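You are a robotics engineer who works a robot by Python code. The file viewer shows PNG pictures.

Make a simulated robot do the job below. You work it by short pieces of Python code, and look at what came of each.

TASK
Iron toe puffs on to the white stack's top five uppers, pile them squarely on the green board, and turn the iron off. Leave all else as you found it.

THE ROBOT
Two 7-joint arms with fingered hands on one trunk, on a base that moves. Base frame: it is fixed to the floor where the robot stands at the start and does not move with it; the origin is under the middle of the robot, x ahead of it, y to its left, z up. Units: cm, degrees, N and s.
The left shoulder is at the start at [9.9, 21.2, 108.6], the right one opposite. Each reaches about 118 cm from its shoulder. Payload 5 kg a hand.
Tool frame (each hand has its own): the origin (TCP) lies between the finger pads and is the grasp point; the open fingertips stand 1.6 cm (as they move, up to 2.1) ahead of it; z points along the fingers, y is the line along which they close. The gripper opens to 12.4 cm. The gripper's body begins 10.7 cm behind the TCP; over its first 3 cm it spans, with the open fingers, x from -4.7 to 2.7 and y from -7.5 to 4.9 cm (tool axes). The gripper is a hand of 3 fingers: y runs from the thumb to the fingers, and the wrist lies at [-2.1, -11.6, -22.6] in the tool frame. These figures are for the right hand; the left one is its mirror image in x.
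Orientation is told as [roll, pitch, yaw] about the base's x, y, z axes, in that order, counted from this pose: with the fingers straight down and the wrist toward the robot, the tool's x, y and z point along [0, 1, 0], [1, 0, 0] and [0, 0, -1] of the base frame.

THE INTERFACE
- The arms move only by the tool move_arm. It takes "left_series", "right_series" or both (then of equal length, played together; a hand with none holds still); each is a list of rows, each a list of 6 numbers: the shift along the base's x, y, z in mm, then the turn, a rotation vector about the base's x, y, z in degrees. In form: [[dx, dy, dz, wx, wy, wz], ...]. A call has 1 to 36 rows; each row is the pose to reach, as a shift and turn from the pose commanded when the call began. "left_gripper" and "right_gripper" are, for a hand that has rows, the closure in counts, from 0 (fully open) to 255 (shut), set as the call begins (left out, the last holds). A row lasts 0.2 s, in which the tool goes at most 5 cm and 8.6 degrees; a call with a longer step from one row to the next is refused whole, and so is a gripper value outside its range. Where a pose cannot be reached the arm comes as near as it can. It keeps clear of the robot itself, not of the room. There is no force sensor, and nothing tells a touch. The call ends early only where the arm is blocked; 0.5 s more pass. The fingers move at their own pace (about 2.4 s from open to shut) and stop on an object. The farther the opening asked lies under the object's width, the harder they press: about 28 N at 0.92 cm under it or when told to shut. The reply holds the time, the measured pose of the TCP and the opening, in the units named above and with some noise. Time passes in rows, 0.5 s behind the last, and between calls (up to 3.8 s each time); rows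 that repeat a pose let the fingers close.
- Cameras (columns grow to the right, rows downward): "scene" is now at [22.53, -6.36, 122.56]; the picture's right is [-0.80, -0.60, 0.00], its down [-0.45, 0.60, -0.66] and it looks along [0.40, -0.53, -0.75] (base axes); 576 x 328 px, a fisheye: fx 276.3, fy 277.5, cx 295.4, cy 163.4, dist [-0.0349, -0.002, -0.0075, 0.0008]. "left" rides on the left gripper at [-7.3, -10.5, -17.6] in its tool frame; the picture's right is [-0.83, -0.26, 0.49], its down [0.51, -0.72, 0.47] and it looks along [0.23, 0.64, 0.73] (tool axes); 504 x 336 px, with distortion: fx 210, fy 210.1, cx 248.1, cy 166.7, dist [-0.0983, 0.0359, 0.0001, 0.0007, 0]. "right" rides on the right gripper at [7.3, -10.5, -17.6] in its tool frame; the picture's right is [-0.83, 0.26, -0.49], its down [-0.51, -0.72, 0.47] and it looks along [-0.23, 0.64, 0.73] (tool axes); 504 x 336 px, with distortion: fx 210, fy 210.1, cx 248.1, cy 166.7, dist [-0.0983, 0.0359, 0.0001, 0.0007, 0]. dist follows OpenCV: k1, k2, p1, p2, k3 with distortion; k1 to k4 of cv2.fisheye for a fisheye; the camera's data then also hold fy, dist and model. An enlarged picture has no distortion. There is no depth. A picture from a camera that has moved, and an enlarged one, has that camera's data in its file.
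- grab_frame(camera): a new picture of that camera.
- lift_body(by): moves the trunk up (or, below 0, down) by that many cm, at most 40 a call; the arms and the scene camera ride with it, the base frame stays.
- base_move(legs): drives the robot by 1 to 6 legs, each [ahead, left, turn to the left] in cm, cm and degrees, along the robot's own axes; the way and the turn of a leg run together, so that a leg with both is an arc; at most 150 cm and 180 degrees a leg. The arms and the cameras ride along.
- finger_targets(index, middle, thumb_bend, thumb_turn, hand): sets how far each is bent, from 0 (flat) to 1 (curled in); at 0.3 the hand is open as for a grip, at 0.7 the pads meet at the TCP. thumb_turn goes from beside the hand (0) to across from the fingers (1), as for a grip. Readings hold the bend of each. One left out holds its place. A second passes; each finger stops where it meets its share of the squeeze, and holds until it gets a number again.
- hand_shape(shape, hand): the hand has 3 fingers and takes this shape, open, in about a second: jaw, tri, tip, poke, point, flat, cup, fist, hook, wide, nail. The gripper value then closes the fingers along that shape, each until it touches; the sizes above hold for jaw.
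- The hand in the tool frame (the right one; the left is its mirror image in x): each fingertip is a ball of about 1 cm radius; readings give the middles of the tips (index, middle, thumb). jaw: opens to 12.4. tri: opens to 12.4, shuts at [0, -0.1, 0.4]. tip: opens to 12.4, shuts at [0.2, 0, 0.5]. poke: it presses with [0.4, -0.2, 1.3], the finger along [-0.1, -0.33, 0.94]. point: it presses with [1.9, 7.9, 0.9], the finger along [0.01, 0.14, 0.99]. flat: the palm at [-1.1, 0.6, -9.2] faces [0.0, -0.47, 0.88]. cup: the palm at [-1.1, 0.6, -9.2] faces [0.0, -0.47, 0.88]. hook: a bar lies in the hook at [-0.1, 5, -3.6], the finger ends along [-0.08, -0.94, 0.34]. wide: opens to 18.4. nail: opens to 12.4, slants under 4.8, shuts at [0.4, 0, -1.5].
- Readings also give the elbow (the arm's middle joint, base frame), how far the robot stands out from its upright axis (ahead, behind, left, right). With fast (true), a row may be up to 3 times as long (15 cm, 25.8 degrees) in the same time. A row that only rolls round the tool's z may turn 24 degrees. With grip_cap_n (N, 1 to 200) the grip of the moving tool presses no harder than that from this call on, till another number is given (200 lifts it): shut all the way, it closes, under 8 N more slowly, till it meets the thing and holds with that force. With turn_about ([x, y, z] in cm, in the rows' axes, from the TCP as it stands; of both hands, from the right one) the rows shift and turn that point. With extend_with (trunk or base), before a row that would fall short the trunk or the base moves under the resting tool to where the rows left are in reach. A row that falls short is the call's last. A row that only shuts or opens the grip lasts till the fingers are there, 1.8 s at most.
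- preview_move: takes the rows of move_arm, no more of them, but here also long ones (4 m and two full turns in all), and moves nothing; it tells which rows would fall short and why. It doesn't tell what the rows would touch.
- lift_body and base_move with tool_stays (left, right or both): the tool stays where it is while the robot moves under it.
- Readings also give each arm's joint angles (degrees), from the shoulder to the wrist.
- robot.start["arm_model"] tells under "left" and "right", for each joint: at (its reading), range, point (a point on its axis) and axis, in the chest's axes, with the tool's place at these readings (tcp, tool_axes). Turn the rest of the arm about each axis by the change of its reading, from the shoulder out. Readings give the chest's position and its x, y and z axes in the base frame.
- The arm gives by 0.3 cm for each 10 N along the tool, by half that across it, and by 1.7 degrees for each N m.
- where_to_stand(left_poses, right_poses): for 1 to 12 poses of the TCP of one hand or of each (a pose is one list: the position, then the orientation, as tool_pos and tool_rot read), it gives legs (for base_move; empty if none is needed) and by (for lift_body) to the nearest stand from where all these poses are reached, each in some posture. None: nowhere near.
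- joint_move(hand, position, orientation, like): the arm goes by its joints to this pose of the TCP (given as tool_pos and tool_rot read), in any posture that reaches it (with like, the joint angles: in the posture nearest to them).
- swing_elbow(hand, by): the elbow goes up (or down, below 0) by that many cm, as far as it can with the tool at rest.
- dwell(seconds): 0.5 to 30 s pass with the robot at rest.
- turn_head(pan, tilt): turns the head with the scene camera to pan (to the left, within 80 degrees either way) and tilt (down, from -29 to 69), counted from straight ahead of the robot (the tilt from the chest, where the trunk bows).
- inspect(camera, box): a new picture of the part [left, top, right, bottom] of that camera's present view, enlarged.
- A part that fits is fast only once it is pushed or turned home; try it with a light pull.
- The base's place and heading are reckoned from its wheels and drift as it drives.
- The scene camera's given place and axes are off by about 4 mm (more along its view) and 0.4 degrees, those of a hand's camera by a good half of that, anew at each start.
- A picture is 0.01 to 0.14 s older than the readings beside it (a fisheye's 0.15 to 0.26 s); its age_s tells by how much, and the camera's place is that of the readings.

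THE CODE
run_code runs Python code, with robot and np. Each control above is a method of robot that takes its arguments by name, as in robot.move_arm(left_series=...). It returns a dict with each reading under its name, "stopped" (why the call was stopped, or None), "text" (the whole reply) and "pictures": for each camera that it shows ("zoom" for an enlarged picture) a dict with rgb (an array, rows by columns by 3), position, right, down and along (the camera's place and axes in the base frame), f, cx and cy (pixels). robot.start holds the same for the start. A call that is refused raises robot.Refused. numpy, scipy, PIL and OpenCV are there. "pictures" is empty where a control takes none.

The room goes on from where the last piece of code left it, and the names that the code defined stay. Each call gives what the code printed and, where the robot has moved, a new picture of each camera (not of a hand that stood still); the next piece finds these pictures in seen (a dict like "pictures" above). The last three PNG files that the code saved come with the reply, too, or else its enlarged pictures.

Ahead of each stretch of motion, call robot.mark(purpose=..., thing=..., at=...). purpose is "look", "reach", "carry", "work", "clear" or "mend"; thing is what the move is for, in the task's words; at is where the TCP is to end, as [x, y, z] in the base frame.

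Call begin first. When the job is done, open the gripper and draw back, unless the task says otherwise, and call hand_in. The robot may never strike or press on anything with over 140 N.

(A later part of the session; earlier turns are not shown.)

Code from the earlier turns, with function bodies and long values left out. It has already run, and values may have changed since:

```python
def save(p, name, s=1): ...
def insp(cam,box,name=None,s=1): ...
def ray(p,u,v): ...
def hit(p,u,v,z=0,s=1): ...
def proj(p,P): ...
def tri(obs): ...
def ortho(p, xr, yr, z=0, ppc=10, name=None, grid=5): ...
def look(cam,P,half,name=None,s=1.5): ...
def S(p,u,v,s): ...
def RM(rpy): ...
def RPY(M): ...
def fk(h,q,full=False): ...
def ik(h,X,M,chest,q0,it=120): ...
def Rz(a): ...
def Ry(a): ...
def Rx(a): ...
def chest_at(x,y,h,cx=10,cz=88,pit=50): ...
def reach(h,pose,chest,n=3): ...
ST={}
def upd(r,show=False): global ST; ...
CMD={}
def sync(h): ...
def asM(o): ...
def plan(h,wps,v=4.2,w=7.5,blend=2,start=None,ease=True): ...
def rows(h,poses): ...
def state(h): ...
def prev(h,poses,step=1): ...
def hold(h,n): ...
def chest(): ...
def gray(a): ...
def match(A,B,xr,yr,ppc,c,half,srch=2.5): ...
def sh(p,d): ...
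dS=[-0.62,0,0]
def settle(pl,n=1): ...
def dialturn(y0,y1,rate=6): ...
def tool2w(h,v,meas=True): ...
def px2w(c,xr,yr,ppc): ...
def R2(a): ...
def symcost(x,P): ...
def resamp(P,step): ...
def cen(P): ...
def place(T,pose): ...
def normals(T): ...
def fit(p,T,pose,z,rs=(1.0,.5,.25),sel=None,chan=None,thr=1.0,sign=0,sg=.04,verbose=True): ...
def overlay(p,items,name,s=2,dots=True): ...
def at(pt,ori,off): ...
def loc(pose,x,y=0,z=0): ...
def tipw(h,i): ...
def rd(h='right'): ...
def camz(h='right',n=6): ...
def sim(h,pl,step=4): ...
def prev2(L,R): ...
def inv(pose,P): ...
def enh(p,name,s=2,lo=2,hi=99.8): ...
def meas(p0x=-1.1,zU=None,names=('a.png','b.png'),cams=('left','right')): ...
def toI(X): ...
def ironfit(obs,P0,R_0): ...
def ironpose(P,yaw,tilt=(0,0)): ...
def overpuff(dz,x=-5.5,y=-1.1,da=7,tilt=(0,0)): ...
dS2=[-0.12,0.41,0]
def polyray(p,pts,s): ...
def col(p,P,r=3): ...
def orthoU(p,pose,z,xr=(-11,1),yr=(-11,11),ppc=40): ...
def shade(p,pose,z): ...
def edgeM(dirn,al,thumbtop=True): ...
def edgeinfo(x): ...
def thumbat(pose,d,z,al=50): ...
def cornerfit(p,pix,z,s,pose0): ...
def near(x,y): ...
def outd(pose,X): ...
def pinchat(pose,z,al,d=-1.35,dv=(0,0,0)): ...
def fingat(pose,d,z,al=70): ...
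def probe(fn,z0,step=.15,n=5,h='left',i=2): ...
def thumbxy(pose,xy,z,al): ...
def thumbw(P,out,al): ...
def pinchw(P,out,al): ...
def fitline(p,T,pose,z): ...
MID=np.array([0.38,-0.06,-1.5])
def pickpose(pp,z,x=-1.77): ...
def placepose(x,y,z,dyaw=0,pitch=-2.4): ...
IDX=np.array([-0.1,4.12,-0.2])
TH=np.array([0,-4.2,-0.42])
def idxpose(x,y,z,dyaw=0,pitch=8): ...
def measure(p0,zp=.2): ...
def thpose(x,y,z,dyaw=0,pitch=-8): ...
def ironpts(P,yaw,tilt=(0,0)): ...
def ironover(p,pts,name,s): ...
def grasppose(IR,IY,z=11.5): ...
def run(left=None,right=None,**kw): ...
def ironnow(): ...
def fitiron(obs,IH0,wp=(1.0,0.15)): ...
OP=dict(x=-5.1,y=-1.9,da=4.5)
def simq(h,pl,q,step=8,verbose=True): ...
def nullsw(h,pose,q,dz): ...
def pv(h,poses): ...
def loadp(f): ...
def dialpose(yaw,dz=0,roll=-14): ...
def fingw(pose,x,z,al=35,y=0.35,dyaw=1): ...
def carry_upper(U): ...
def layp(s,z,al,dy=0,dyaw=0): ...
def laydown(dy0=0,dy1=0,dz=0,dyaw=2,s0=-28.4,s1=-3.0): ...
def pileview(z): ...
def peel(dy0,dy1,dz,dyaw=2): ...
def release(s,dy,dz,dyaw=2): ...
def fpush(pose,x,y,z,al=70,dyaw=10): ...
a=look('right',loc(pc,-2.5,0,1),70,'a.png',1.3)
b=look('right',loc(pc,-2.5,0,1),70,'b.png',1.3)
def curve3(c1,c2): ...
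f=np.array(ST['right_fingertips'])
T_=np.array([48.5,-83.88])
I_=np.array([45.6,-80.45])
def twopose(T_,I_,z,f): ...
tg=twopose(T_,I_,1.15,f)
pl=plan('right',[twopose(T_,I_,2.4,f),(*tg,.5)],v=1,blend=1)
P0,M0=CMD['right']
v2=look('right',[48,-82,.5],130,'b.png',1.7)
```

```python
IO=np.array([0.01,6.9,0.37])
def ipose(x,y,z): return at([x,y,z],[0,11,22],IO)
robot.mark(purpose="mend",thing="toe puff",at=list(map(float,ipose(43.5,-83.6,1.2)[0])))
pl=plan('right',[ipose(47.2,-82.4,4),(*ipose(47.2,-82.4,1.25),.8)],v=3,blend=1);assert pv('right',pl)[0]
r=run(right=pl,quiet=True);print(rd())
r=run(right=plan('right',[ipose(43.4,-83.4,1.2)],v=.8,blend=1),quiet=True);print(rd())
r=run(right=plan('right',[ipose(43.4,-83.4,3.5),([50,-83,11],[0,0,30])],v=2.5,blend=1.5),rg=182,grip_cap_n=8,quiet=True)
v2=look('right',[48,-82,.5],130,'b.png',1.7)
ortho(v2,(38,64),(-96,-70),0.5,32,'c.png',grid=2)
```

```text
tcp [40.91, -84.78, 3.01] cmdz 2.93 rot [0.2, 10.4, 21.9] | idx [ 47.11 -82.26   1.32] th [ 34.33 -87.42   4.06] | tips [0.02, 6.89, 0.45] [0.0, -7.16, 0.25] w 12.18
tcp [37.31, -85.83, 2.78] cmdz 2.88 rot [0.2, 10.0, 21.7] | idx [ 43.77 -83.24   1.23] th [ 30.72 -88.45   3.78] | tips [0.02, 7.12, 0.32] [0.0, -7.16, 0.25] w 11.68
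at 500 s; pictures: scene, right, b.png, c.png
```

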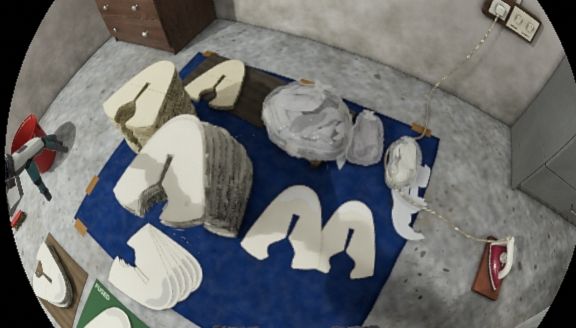

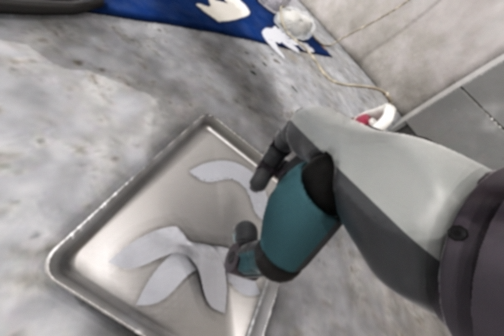

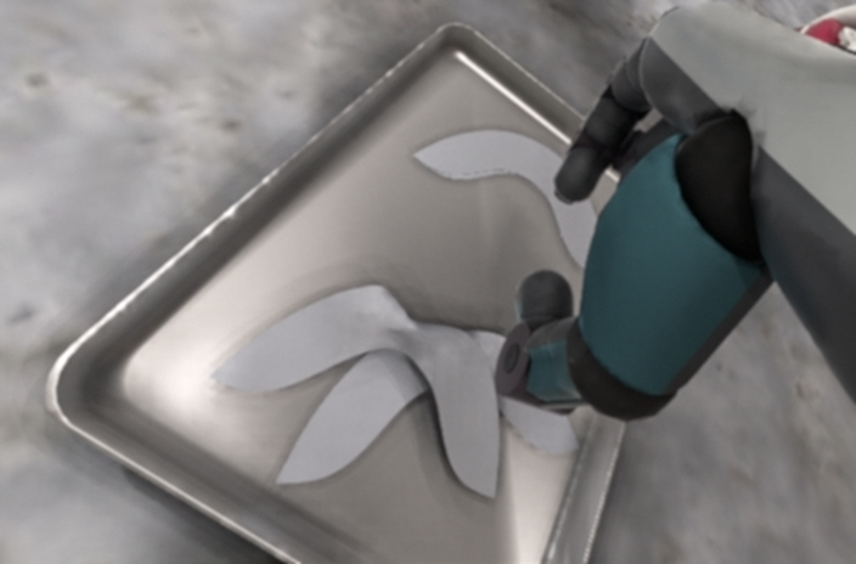

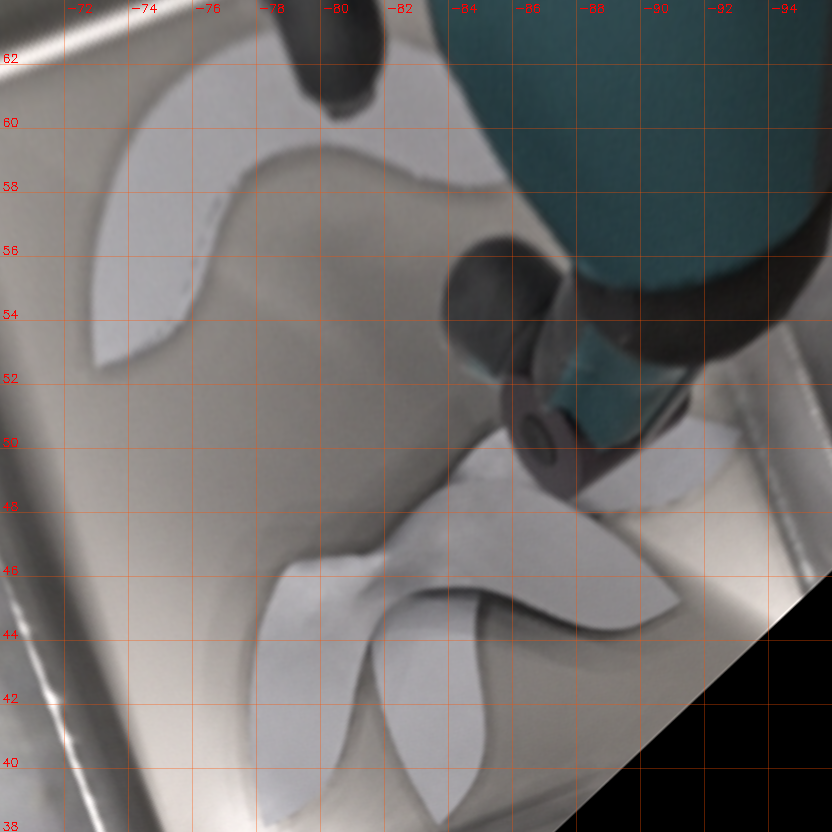

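```python
import inspect as _i
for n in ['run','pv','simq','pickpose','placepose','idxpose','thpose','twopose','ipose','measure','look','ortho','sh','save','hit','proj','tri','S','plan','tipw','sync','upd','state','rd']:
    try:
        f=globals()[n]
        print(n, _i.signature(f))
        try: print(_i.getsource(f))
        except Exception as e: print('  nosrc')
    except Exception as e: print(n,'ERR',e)
```

```text
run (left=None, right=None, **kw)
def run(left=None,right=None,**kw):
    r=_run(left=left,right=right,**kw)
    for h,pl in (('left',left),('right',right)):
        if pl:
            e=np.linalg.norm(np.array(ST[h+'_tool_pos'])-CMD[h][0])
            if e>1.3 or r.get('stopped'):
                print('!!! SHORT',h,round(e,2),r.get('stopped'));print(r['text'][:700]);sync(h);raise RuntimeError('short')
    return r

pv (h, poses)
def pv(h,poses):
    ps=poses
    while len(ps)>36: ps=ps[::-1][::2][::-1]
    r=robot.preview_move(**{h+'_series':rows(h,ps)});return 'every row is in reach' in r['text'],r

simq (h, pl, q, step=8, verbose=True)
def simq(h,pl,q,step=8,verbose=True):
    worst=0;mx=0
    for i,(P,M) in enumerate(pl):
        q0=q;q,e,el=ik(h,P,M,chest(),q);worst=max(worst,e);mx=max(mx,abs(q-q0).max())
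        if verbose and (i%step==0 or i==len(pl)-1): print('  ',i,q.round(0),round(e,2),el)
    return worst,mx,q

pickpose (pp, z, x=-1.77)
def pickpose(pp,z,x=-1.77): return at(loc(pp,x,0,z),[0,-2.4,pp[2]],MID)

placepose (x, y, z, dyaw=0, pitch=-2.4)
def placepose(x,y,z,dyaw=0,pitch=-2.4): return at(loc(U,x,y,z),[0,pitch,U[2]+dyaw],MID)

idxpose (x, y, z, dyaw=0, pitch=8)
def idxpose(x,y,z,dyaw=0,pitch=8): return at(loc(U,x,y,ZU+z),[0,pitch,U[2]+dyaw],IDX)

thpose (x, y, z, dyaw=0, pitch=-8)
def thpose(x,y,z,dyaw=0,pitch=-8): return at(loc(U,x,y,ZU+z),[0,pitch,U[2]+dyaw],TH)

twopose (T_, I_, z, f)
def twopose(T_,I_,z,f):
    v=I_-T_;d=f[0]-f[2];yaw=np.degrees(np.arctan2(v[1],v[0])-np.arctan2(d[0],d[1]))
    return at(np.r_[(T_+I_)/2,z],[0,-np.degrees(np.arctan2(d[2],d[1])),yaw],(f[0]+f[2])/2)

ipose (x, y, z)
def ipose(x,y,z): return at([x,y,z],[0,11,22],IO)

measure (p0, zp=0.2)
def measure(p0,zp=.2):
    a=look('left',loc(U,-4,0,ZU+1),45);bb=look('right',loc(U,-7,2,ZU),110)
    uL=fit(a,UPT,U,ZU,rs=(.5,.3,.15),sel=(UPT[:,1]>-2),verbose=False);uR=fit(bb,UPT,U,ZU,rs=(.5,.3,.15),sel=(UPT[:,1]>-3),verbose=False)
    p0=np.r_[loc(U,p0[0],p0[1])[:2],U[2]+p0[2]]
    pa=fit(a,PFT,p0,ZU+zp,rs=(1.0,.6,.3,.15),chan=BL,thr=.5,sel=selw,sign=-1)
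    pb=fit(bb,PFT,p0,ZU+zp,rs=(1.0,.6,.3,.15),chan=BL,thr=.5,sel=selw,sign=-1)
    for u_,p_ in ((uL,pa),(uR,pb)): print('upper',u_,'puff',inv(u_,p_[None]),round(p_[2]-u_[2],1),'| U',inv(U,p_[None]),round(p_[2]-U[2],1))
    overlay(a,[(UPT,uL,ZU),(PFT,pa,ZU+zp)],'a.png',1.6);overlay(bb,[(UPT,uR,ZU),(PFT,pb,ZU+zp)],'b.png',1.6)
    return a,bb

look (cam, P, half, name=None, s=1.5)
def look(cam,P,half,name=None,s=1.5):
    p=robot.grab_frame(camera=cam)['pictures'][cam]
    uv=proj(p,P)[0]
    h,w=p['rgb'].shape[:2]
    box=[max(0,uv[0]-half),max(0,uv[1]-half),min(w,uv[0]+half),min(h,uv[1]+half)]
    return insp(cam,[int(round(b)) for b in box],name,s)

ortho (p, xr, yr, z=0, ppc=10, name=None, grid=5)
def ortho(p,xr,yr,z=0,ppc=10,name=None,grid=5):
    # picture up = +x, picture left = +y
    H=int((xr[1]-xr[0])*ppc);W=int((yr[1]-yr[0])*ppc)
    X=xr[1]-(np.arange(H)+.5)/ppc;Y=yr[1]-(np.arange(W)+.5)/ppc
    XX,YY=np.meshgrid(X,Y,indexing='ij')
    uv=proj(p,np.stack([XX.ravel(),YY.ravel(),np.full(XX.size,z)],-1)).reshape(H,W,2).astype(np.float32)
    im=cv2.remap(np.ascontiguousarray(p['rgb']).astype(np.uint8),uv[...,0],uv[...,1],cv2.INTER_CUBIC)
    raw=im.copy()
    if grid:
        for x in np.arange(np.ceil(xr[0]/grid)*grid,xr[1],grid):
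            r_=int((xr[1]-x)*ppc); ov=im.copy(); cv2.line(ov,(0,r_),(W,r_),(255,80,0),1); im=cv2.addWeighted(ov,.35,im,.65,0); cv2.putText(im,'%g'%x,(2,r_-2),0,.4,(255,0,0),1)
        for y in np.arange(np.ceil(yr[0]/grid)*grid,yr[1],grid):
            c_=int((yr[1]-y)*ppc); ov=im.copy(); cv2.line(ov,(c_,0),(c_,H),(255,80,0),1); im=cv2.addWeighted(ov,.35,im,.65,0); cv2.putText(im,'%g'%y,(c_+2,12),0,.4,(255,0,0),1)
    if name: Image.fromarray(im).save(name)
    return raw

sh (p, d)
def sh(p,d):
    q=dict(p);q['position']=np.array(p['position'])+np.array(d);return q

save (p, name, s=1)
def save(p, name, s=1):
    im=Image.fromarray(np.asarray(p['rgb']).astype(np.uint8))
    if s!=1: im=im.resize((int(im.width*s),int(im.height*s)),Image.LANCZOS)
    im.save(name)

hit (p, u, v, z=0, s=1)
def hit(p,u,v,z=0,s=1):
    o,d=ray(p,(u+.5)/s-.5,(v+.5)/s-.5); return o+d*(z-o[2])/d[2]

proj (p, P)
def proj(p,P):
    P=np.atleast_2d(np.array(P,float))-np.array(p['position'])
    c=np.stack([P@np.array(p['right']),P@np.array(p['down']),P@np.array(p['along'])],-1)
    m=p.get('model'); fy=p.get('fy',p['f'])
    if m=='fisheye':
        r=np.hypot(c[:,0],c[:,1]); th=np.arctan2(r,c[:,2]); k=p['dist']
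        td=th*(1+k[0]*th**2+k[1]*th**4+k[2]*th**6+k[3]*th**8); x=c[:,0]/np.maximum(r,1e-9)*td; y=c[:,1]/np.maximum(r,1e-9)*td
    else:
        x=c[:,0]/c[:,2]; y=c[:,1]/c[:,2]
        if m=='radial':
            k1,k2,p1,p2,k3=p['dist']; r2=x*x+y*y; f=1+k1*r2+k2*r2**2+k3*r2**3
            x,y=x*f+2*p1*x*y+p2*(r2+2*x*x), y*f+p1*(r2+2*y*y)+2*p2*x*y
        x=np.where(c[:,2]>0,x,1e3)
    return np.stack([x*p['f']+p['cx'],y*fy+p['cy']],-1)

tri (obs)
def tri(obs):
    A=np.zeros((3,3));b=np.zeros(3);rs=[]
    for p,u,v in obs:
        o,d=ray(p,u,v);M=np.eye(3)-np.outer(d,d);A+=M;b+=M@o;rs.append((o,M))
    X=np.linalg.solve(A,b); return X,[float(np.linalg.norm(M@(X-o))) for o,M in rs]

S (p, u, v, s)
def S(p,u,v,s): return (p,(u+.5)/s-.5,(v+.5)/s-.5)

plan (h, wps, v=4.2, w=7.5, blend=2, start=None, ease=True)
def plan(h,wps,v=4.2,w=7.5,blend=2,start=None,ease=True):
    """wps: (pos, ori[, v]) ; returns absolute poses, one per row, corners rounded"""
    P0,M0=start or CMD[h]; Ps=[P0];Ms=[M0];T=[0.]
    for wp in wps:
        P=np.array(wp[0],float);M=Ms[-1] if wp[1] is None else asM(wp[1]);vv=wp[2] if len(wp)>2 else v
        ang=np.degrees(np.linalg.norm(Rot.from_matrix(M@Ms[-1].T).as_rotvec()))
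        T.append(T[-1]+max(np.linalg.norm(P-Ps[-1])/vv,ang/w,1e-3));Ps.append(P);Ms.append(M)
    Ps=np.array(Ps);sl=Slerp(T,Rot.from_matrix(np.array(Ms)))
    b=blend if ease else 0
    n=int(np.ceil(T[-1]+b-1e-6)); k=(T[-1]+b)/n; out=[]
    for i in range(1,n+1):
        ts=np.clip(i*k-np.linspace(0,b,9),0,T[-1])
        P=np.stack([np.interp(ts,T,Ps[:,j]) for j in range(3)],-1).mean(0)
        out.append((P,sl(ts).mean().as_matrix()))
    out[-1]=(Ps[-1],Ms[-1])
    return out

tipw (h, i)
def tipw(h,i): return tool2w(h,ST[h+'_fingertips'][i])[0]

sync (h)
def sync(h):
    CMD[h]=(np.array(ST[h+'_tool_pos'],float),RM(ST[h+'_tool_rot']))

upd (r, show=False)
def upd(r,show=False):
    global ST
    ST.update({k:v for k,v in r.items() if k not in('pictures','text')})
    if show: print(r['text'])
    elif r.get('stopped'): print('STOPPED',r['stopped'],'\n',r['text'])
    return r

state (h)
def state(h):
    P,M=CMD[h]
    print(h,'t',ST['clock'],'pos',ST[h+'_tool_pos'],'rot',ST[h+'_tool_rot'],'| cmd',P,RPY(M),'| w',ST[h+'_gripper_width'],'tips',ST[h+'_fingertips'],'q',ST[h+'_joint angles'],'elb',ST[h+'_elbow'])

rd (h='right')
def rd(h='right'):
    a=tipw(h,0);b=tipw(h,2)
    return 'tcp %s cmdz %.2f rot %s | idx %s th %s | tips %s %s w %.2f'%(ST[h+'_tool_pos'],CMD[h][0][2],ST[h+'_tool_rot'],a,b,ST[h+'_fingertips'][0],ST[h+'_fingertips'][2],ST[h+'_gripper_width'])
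at 500 s; pictures: none, as the robot has not moved
```

```python
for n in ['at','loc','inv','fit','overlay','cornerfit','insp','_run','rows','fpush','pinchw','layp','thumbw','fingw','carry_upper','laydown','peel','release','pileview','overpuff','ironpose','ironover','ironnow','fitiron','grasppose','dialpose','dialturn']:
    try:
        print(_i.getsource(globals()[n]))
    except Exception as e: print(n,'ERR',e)
print('MID',MID,'IDX',IDX,'TH',TH,'IO',IO,'OP',OP,'dS',dS,'dS2',dS2)
state('right');state('left')
a=look('scene',[52,-82,1],60,'a.png',1.5)
b=robot.grab_frame(camera='right')['pictures']['right'];save(b,'b.png',2)
ortho(sh(a,dS),(30,72),(-100,-64),z=.5,ppc=22,name='c.png');
```

```text
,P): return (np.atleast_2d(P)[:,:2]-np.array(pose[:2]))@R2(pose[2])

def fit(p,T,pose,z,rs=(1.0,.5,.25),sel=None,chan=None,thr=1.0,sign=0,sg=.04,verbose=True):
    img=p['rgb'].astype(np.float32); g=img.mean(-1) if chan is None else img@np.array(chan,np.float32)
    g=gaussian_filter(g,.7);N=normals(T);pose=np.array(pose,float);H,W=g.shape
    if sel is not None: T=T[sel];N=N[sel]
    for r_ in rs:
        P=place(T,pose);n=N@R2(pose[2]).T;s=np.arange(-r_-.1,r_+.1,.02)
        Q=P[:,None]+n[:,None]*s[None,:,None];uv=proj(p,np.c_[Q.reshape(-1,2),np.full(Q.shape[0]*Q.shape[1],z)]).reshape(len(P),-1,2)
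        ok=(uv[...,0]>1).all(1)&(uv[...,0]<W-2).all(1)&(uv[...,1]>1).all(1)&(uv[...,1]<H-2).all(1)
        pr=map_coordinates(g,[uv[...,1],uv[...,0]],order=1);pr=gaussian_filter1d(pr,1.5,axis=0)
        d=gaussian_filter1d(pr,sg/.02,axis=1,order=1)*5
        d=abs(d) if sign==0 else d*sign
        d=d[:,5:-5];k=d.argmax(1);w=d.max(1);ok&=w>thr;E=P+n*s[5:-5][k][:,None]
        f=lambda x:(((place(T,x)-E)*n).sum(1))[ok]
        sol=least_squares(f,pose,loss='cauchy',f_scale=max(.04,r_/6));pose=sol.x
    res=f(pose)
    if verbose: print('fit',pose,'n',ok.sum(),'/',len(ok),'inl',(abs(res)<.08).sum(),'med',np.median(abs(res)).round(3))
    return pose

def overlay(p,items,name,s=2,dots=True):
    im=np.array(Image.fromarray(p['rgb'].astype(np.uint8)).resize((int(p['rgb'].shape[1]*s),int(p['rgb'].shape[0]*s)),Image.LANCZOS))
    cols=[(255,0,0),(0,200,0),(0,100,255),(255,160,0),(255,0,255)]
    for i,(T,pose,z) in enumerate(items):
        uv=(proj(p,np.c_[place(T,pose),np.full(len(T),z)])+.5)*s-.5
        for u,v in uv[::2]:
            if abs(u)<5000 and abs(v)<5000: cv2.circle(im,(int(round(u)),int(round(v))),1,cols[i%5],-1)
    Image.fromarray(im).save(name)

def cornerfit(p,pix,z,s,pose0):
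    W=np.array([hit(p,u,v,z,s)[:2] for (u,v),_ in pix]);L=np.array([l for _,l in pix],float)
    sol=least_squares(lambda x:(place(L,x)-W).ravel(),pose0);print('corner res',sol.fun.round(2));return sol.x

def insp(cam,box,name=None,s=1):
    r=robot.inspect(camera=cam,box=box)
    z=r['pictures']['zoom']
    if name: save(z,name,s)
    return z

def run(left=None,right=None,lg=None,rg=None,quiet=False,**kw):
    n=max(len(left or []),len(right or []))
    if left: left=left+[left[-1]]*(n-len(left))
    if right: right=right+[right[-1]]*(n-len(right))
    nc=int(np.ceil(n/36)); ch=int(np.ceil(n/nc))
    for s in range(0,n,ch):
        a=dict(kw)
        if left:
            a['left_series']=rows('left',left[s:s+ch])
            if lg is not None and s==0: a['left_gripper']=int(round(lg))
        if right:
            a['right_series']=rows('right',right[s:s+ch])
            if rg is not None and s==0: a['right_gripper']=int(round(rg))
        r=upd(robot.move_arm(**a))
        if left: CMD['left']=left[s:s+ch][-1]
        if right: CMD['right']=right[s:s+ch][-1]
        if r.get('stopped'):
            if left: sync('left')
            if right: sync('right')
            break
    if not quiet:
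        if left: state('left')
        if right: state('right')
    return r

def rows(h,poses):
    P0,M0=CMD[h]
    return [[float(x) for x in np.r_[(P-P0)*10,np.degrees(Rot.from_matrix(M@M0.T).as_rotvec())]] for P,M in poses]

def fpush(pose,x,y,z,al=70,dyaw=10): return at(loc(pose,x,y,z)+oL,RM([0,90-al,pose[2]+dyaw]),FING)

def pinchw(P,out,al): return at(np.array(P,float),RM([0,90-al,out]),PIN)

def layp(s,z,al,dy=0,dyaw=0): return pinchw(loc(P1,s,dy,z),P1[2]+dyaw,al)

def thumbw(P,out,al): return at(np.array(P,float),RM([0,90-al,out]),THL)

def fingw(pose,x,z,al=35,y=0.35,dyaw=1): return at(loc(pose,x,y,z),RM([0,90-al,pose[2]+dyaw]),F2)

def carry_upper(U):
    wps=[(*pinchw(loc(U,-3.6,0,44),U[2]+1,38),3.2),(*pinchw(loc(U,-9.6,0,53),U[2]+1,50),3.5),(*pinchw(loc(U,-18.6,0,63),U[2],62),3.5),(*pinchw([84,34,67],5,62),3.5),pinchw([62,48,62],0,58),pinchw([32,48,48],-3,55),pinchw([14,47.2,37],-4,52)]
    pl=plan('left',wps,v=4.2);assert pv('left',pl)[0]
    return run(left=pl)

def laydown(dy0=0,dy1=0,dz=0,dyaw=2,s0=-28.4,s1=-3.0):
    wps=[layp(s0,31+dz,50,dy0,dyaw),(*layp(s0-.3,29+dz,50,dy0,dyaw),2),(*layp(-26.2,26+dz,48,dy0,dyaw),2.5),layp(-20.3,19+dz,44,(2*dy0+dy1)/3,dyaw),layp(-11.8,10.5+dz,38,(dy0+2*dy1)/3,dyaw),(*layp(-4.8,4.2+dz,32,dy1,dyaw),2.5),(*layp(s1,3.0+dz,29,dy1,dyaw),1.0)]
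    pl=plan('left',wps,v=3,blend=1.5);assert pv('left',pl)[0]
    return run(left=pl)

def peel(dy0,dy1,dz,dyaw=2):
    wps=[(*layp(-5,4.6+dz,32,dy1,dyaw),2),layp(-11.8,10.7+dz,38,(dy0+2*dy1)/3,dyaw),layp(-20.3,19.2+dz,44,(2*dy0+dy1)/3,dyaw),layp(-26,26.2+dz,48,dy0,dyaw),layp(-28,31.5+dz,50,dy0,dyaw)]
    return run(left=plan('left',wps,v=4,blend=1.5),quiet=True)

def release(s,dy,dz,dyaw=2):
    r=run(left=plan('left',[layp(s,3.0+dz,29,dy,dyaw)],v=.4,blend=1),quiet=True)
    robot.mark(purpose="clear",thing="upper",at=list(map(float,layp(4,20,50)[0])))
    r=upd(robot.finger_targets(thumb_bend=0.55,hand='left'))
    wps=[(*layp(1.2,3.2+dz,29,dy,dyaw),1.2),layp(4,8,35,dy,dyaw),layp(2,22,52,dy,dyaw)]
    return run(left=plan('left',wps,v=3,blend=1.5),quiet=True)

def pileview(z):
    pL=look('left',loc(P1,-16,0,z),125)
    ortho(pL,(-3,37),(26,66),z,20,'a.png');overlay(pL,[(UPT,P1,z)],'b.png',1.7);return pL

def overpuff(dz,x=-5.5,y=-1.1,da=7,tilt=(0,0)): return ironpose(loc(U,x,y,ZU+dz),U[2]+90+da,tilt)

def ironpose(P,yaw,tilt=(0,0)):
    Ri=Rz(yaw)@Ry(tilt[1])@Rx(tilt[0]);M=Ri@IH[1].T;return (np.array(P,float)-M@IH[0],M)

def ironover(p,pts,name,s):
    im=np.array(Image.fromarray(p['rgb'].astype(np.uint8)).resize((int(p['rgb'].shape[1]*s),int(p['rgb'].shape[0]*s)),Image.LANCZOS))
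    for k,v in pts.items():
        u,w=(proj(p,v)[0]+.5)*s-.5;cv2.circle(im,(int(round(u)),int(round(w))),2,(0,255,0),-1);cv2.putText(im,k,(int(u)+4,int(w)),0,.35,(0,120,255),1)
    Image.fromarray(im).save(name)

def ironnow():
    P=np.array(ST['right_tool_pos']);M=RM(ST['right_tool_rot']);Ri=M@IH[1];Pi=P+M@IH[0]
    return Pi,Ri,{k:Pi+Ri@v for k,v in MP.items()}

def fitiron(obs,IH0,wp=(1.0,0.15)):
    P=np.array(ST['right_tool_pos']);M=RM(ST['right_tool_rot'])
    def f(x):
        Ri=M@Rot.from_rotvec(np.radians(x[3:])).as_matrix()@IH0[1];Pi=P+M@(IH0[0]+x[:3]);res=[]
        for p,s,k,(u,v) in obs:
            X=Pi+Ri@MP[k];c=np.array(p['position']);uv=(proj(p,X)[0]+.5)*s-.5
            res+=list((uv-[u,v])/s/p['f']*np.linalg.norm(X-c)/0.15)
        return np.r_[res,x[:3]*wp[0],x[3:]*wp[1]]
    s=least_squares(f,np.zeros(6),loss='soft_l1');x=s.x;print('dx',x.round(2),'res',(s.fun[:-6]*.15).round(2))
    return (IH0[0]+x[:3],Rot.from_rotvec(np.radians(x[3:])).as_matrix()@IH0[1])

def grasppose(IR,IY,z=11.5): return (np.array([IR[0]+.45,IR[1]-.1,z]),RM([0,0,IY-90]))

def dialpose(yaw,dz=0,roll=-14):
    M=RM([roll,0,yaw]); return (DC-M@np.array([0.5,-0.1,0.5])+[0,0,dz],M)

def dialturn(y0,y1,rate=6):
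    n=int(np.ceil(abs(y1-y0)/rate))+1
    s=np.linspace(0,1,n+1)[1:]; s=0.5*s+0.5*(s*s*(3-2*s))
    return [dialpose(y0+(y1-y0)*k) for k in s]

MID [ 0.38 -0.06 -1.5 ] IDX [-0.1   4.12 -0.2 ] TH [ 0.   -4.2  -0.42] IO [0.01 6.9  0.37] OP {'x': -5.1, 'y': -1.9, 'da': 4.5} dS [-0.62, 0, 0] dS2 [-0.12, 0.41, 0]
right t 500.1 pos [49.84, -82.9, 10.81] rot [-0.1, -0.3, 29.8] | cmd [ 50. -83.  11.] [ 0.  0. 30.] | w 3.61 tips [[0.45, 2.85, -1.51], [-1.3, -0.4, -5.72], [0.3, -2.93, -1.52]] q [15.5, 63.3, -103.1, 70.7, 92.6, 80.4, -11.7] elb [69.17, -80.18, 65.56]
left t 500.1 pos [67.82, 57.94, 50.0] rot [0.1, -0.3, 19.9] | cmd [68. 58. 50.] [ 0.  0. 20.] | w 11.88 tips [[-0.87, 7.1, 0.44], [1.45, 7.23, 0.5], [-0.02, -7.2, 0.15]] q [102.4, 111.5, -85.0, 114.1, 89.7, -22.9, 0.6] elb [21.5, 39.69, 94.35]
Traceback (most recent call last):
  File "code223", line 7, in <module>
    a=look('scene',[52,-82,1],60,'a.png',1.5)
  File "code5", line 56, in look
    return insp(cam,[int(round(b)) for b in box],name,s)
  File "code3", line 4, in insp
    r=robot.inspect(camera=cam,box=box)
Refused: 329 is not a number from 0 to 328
at 500 s; pictures: none, as the robot has not moved
```

```python
b=look('right',[52,-82,1],130,'a.png',1.6)
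ortho(b,(30,72),(-100,-64),z=.5,ppc=22,name='b.png');
s=robot.grab_frame(camera='scene')['pictures']['scene'];save(s,'c.png',2)
print(s['position'],s['along'])
```

```text
[ 72.53 -11.48  96.7 ] [ 0.43  0.18 -0.88]
at 500 s; pictures: a.png, b.png, c.png
```

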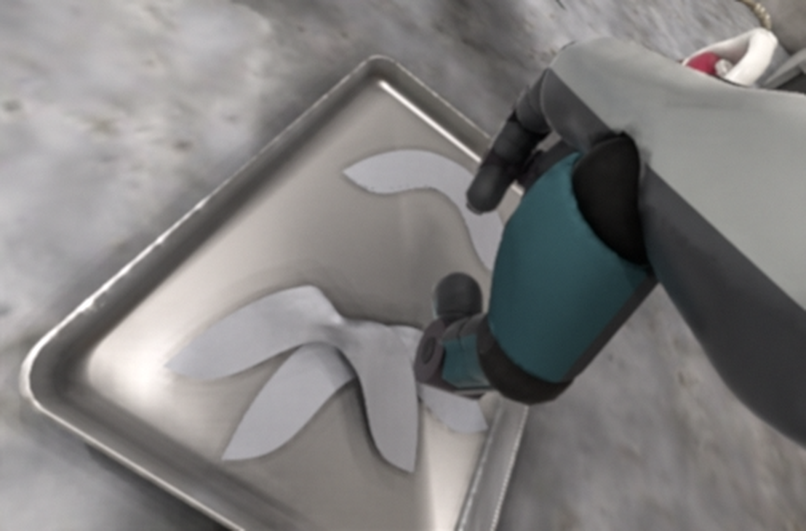

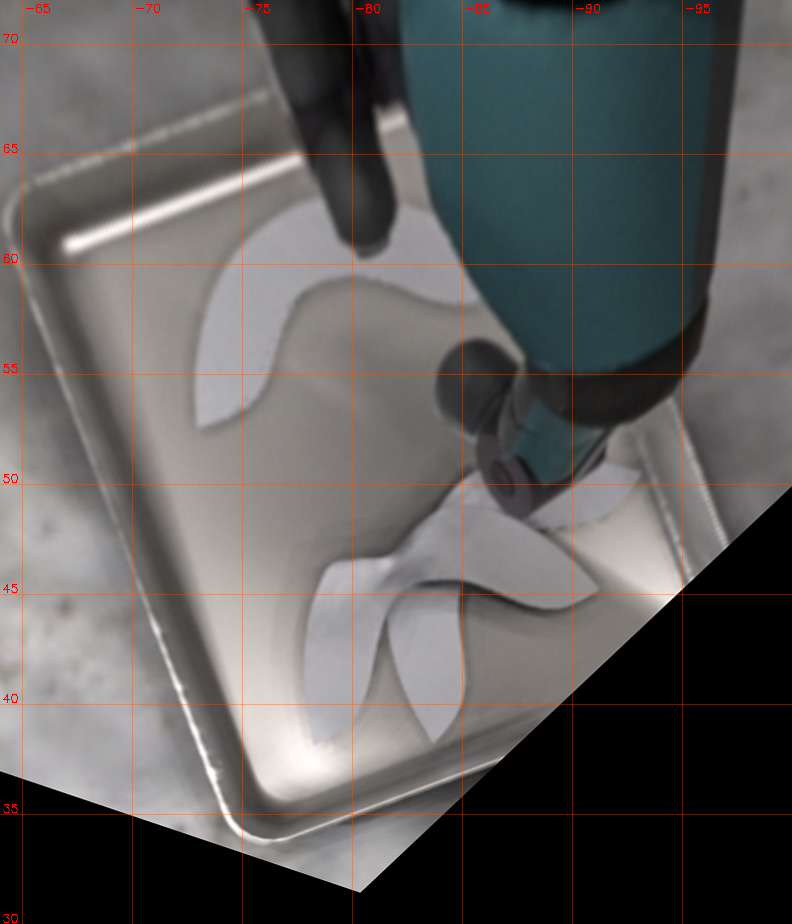

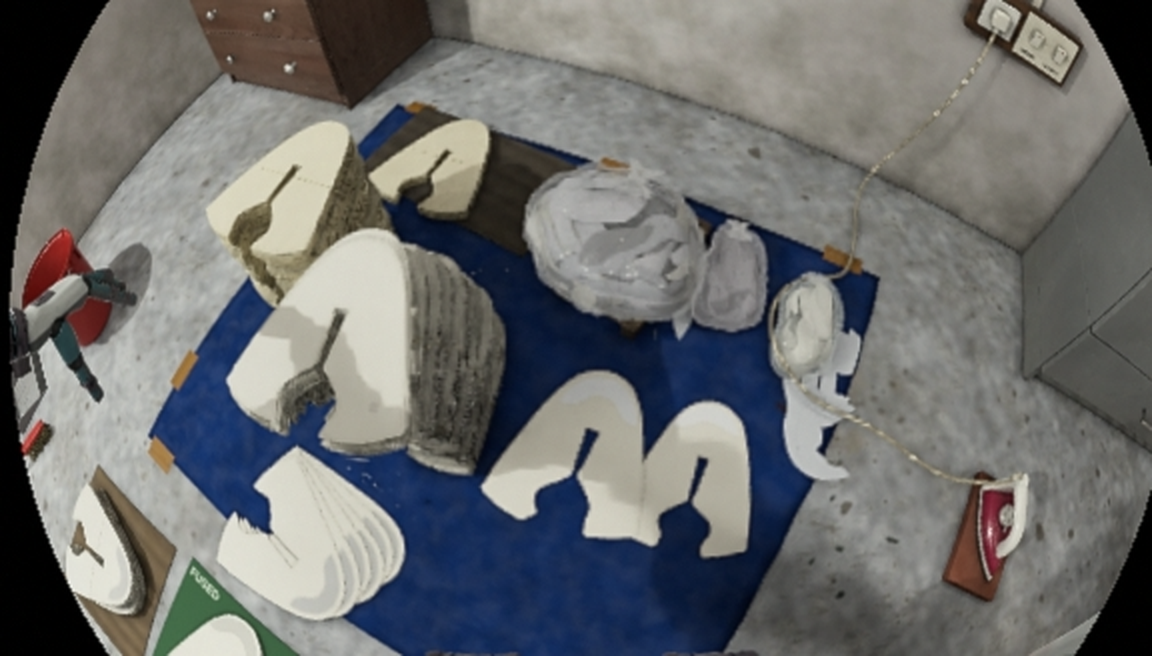

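```python
b=look('right',[44,-84,1],75,'a.png',1.9)
ortho(b,(35,58),(-96,-71),z=.55,ppc=36,name='b.png',grid=2);
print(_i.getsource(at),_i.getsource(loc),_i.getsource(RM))
print(ST.keys())
print({k:ST[k] for k in ST if 'bend' in k or 'finger' in k})
```

```text
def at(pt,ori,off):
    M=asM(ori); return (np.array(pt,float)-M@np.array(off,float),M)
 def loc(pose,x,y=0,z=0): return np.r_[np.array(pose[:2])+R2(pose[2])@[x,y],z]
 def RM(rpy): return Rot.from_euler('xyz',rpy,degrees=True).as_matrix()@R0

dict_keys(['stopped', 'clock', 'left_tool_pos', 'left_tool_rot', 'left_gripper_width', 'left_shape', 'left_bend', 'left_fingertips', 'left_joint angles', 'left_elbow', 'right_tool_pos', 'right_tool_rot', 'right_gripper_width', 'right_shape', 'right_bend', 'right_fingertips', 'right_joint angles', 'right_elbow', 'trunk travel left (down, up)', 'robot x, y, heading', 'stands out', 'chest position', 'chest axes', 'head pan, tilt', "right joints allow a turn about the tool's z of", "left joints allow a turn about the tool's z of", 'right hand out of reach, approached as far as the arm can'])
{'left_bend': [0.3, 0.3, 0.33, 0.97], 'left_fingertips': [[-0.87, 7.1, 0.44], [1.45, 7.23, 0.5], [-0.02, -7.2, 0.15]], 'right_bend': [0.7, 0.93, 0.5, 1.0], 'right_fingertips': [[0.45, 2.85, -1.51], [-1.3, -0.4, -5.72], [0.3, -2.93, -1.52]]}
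at 500 s; pictures: a.png, b.png
```

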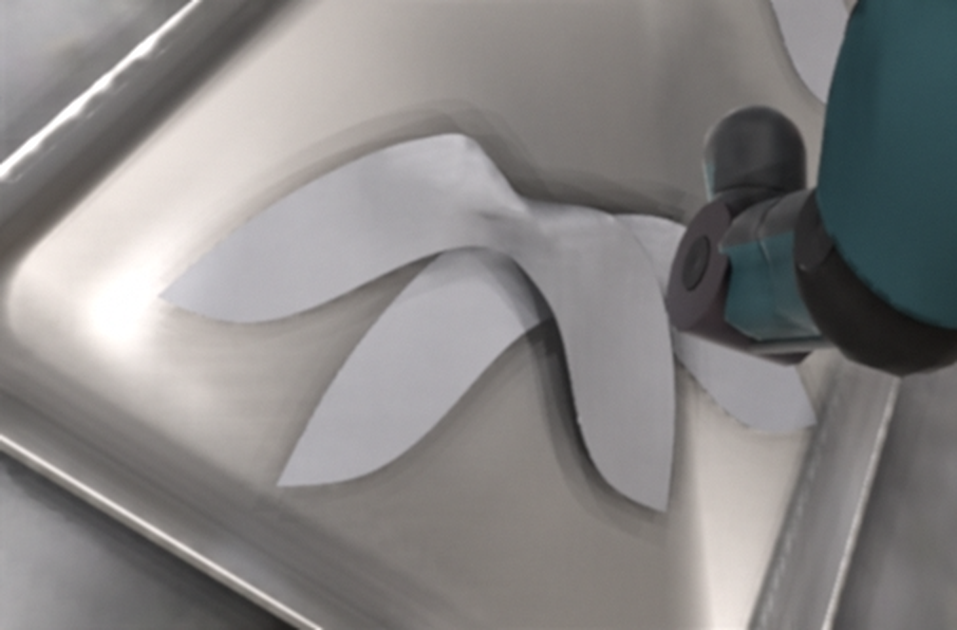

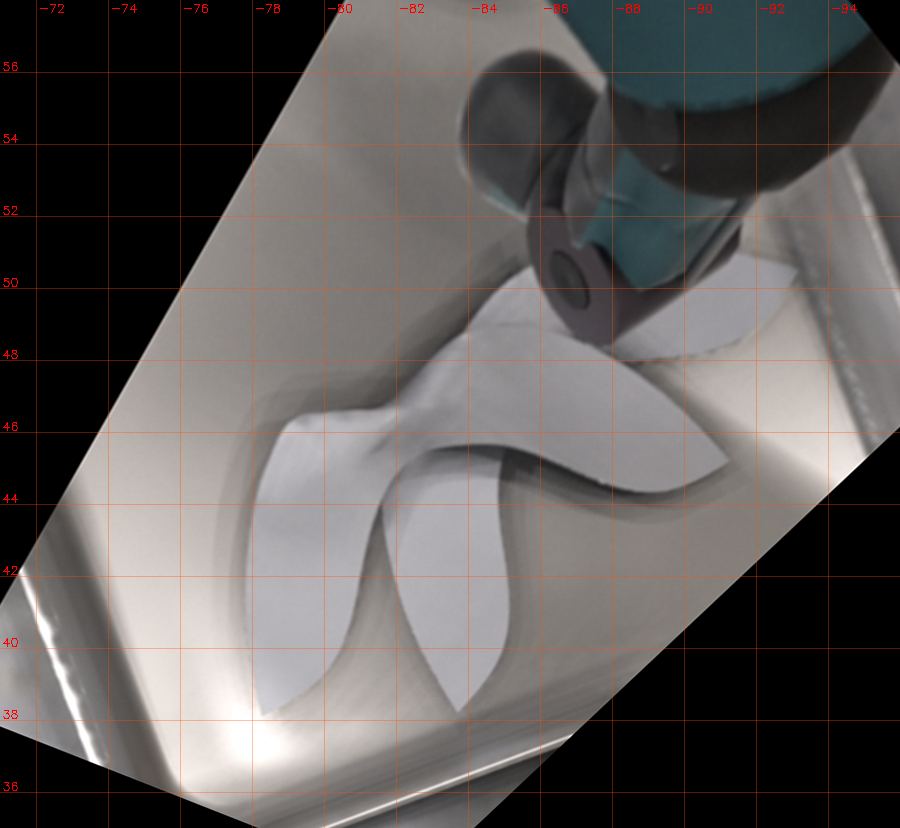

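```python
T_=np.array([40.5,-83.6]);I_=np.array([45.3,-80.2])
robot.mark(purpose="reach",thing="toe puff",at=[43.0,-82.0,2.0])
r=upd(robot.finger_targets(index=.64,thumb_bend=.5,hand='right'))
print(ST['right_fingertips'],ST['right_bend'])
f0=np.array([[0.75,1.9,.8],[0,0,0],[0,-4.1,.85]])
pl=plan('right',[twopose(T_,I_,4.5,f0)],v=2.0)
assert pv('right',pl)[0]
r=run(right=pl)
f=np.array(ST['right_fingertips']);print(f,np.linalg.norm(f[0]-f[2]),np.linalg.norm(I_-T_))
b=look('right',[44,-83,1],85,'a.png',1.7)
print(rd())
```

```text
[[0.8, 2.14, -1.06], [-1.23, -0.39, -5.64], [-0.05, -2.71, -0.9]] [0.71, 0.93, 0.5, 1.0]
right t 503.2 pos [43.8, -81.59, 5.32] rot [0.2, 0.3, 28.3] | cmd [ 44.05 -81.71   5.32] [-0.    0.48 28.19] | w 2.36 tips [[0.97, 0.53, -0.99], [-1.23, -0.39, -5.64], [-0.07, -3.27, -0.3]] q [13.7, 52.3, -103.2, 57.7, 95.3, 80.7, -8.5] elb [63.15, -77.21, 59.81]
[[ 0.97  0.53 -0.99]
 [-1.23 -0.39 -5.64]
 [-0.07 -3.27 -0.3 ]] 3.999712489667226 5.88217646794109
tcp [43.8, -81.59, 5.32] cmdz 5.32 rot [0.2, 0.3, 28.3] | idx [ 43.81 -80.49   6.31] th [ 40.96 -83.2    5.64] | tips [0.97, 0.53, -0.99] [-0.07, -3.27, -0.3] w 2.36
at 503 s; pictures: scene, right, a.png
```

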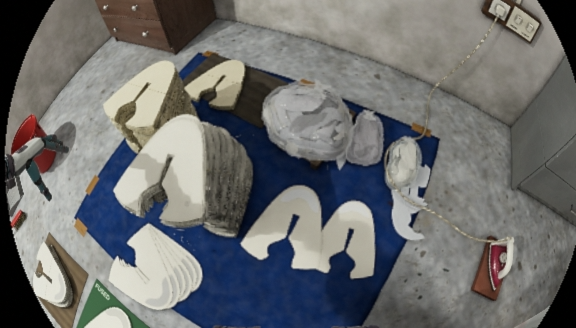

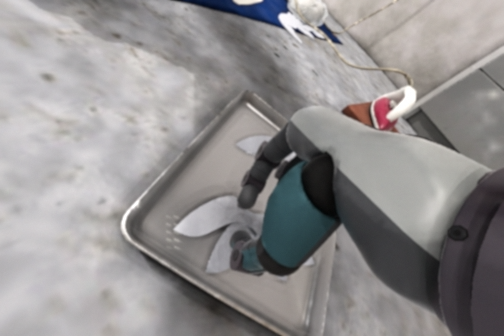

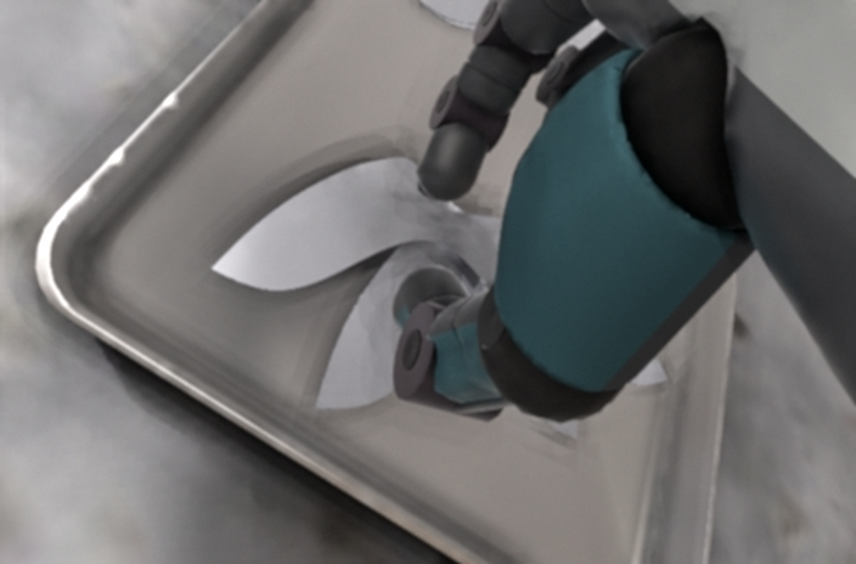

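```python
r=robot.grab_frame(camera='right');print(r.keys());print(r['text'][:1500])
```

```text
dict_keys(['stopped', 'text', 'taken', 'pictures'])
taken
at 503 s; pictures: none, as the robot has not moved
```

```python
pl=plan('right',[twopose(T_,I_,3.3,f)],v=1.5,blend=1)
assert pv('right',pl)[0]
r=run(right=pl)
f=np.array(ST['right_fingertips']);print(f,np.linalg.norm(f[0]-f[2]),ST['right_bend'])
b=look('right',[44,-83,1],85,'a.png',1.7)
print(rd())
```

```text
right t 505.0 pos [44.04, -81.71, 2.32] rot [0.0, 10.2, 19.7] | cmd [ 44.21 -81.9    2.42] [ 0.   10.29 20.01] | w 2.66 tips [[0.79, 0.6, -0.53], [-1.23, -0.39, -5.64], [-0.8, -3.2, 0.08]] q [17.3, 54.1, -103.6, 62.5, 102.4, 68.8, -5.9] elb [65.42, -77.06, 59.75]
[[ 0.79  0.6  -0.53]
 [-1.23 -0.39 -5.64]
 [-0.8  -3.2   0.08]] 4.1641565772674785 [0.74, 0.93, 0.58, 1.0]
tcp [44.04, -81.71, 2.32] cmdz 2.42 rot [0.0, 10.2, 19.7] | idx [ 44.42 -80.74   2.74] th [ 41.33 -83.53   2.81] | tips [0.79, 0.6, -0.53] [-0.8, -3.2, 0.08] w 2.66
at 505 s; pictures: scene, right, a.png
```

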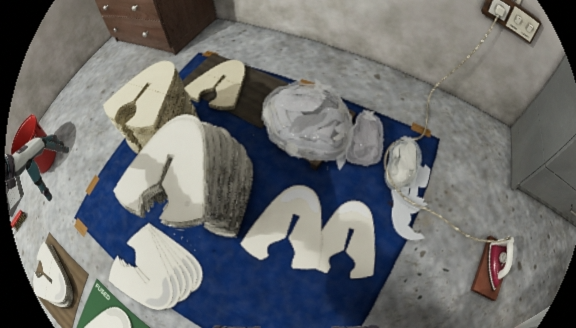

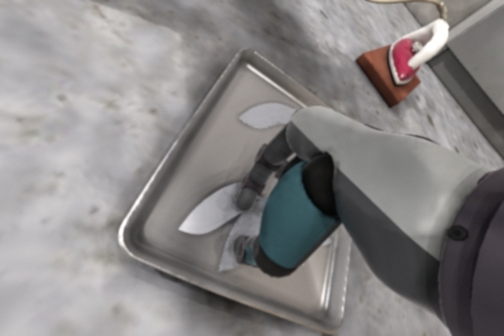

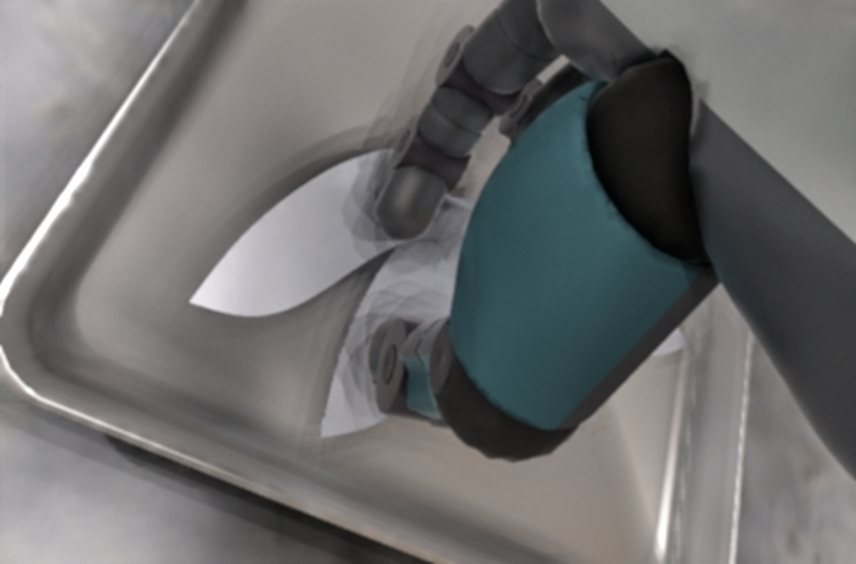

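```python
r=upd(robot.dwell(seconds=0.5));print(r['text'][:1500])
print(rd())
```

```text
clock: 505.5
left_tool_pos: [67.82, 57.95, 50.01]
left_tool_rot: [0.1, -0.3, 19.9]
left_gripper_width: 11.88
left_shape: jaw
left_bend: [0.3, 0.3, 0.33, 0.97]
left_fingertips: [[-0.87, 7.1, 0.44], [1.45, 7.23, 0.5], [-0.02, -7.2, 0.15]]
left_joint angles: [102.3, 111.3, -85.2, 113.9, 89.5, -22.8, 0.8]
left_elbow: [21.62, 39.68, 94.55]
right_tool_pos: [44.04, -81.71, 2.33]
right_tool_rot: [0.0, 10.2, 19.7]
right_gripper_width: 2.78
right_shape: fingers
right_bend: [0.73, 0.93, 0.58, 1.0]
right_fingertips: [[0.87, 0.73, -0.38], [-1.23, -0.39, -5.64], [-0.79, -3.17, 0.13]]
right_joint angles: [17.3, 54.1, -103.6, 62.5, 102.4, 68.9, -5.9]
right_elbow: [65.42, -77.06, 59.75]
trunk travel left (down, up): [-6.5, 49.8]
robot x, y, heading: [42.8, -23.88, 22.9]
stands out: [64.1, 35.0, 77.3, 66.8]
chest position: [56.59, -18.02, 87.75]
chest axes: [[0.632, 0.2641, -0.7286], [-0.3856, 0.9227, 0.0], [0.6723, 0.281, 0.6849]]
head pan, tilt: [0.0, 62.0]
tcp [44.04, -81.71, 2.33] cmdz 2.42 rot [0.0, 10.2, 19.7] | idx [ 44.49 -80.63   2.57] th [ 41.35 -83.51   2.76] | tips [0.87, 0.73, -0.38] [-0.79, -3.17, 0.13] w 2.78
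at 506 s; pictures: scene
```

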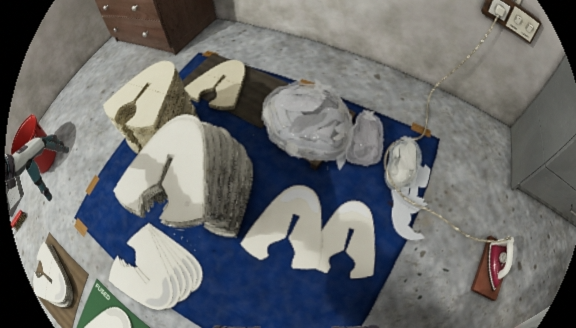

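```python
r=upd(robot.finger_targets(index=.62,thumb_bend=.56,hand='right'))
print(ST['right_bend']);print(rd())
```

```text
[0.65, 0.93, 0.59, 1.0]
tcp [44.03, -81.71, 2.37] cmdz 2.42 rot [0.0, 10.2, 19.7] | idx [ 45.36 -80.26   1.63] th [ 41.31 -83.4    2.77] | tips [0.92, 1.85, 0.42] [-0.68, -3.15, 0.16] w 3.77
at 508 s; pictures: scene, right
```

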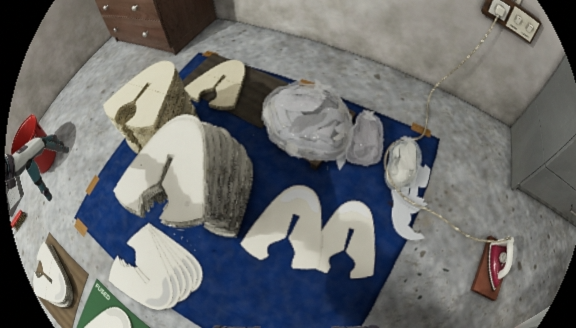

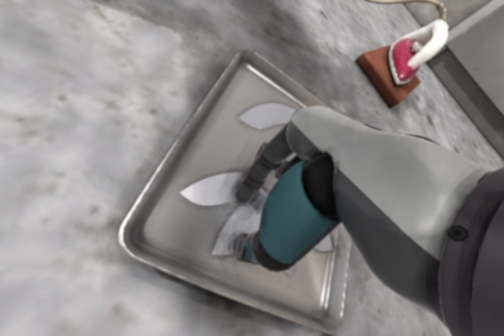

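```python
b=look('right',[44,-83,1],95,'a.png',1.7)
ortho(b,(33,58),(-96,-69),z=.55,ppc=32,name='b.png',grid=2);
```

```text
at 508 s; pictures: a.png, b.png
```

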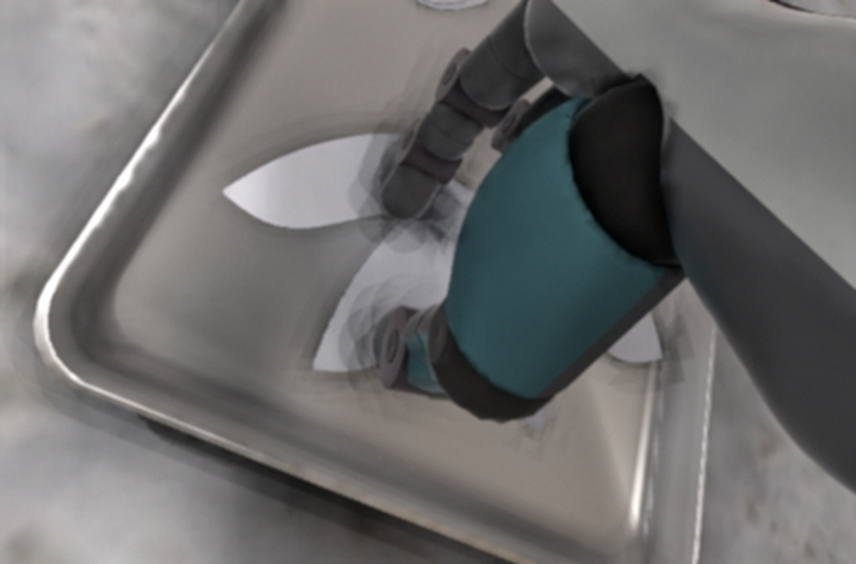

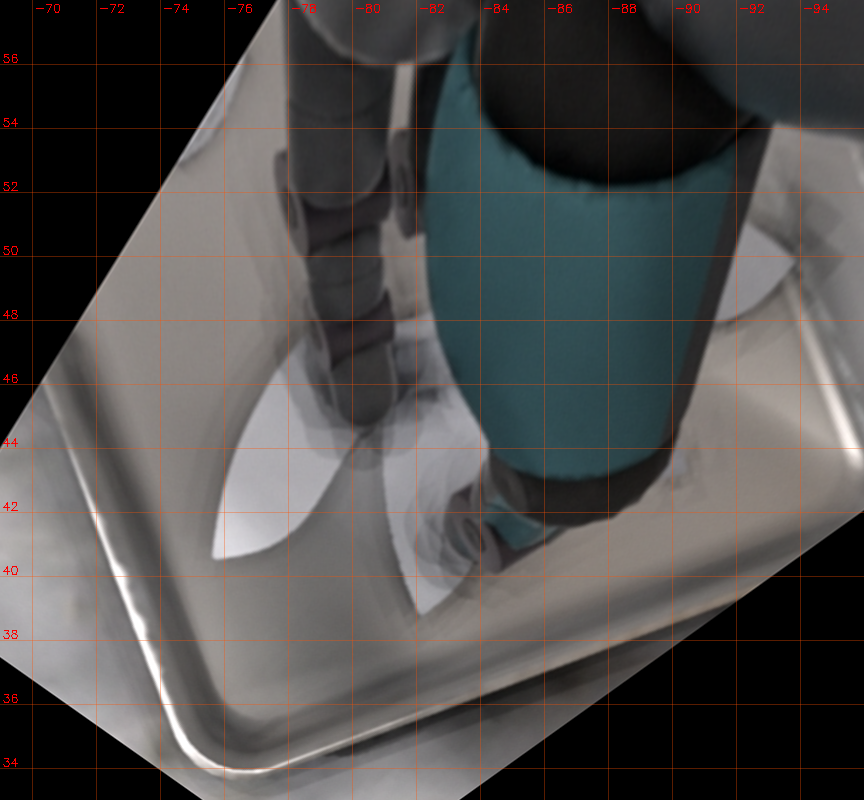

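```python
f=np.array(ST['right_fingertips']);f[0]=[0.9,2.25,0.68]
T_=np.array([41.2,-82.6]);I_=np.array([46.0,-79.75])
robot.mark(purpose="work",thing="toe puff",at=[44.0,-81.3,1.6])
p=twopose(T_,I_,1.17,f);print(p[0],RPY(p[1]))
pl=plan('right',[p],v=.5,w=4,blend=1)
assert pv('right',pl)[0]
r=run(right=pl,quiet=True);print(rd())
b=look('right',[44,-83,1],95,'a.png',1.7)
ortho(b,(33,58),(-96,-69),z=.55,ppc=32,name='b.png',grid=2);
```

```text
[ 44.02 -81.18   1.63] [ 0.   -5.5  14.39]
tcp [43.43, -81.43, 2.16] cmdz 1.63 rot [-0.2, -4.4, 14.2] | idx [ 45.32 -80.08   1.76] th [ 41.   -83.07   1.8 ] | tips [0.85, 2.13, 0.56] [-0.99, -2.78, 0.15] w 3.84
at 509 s; pictures: scene, right, a.png, b.png
```

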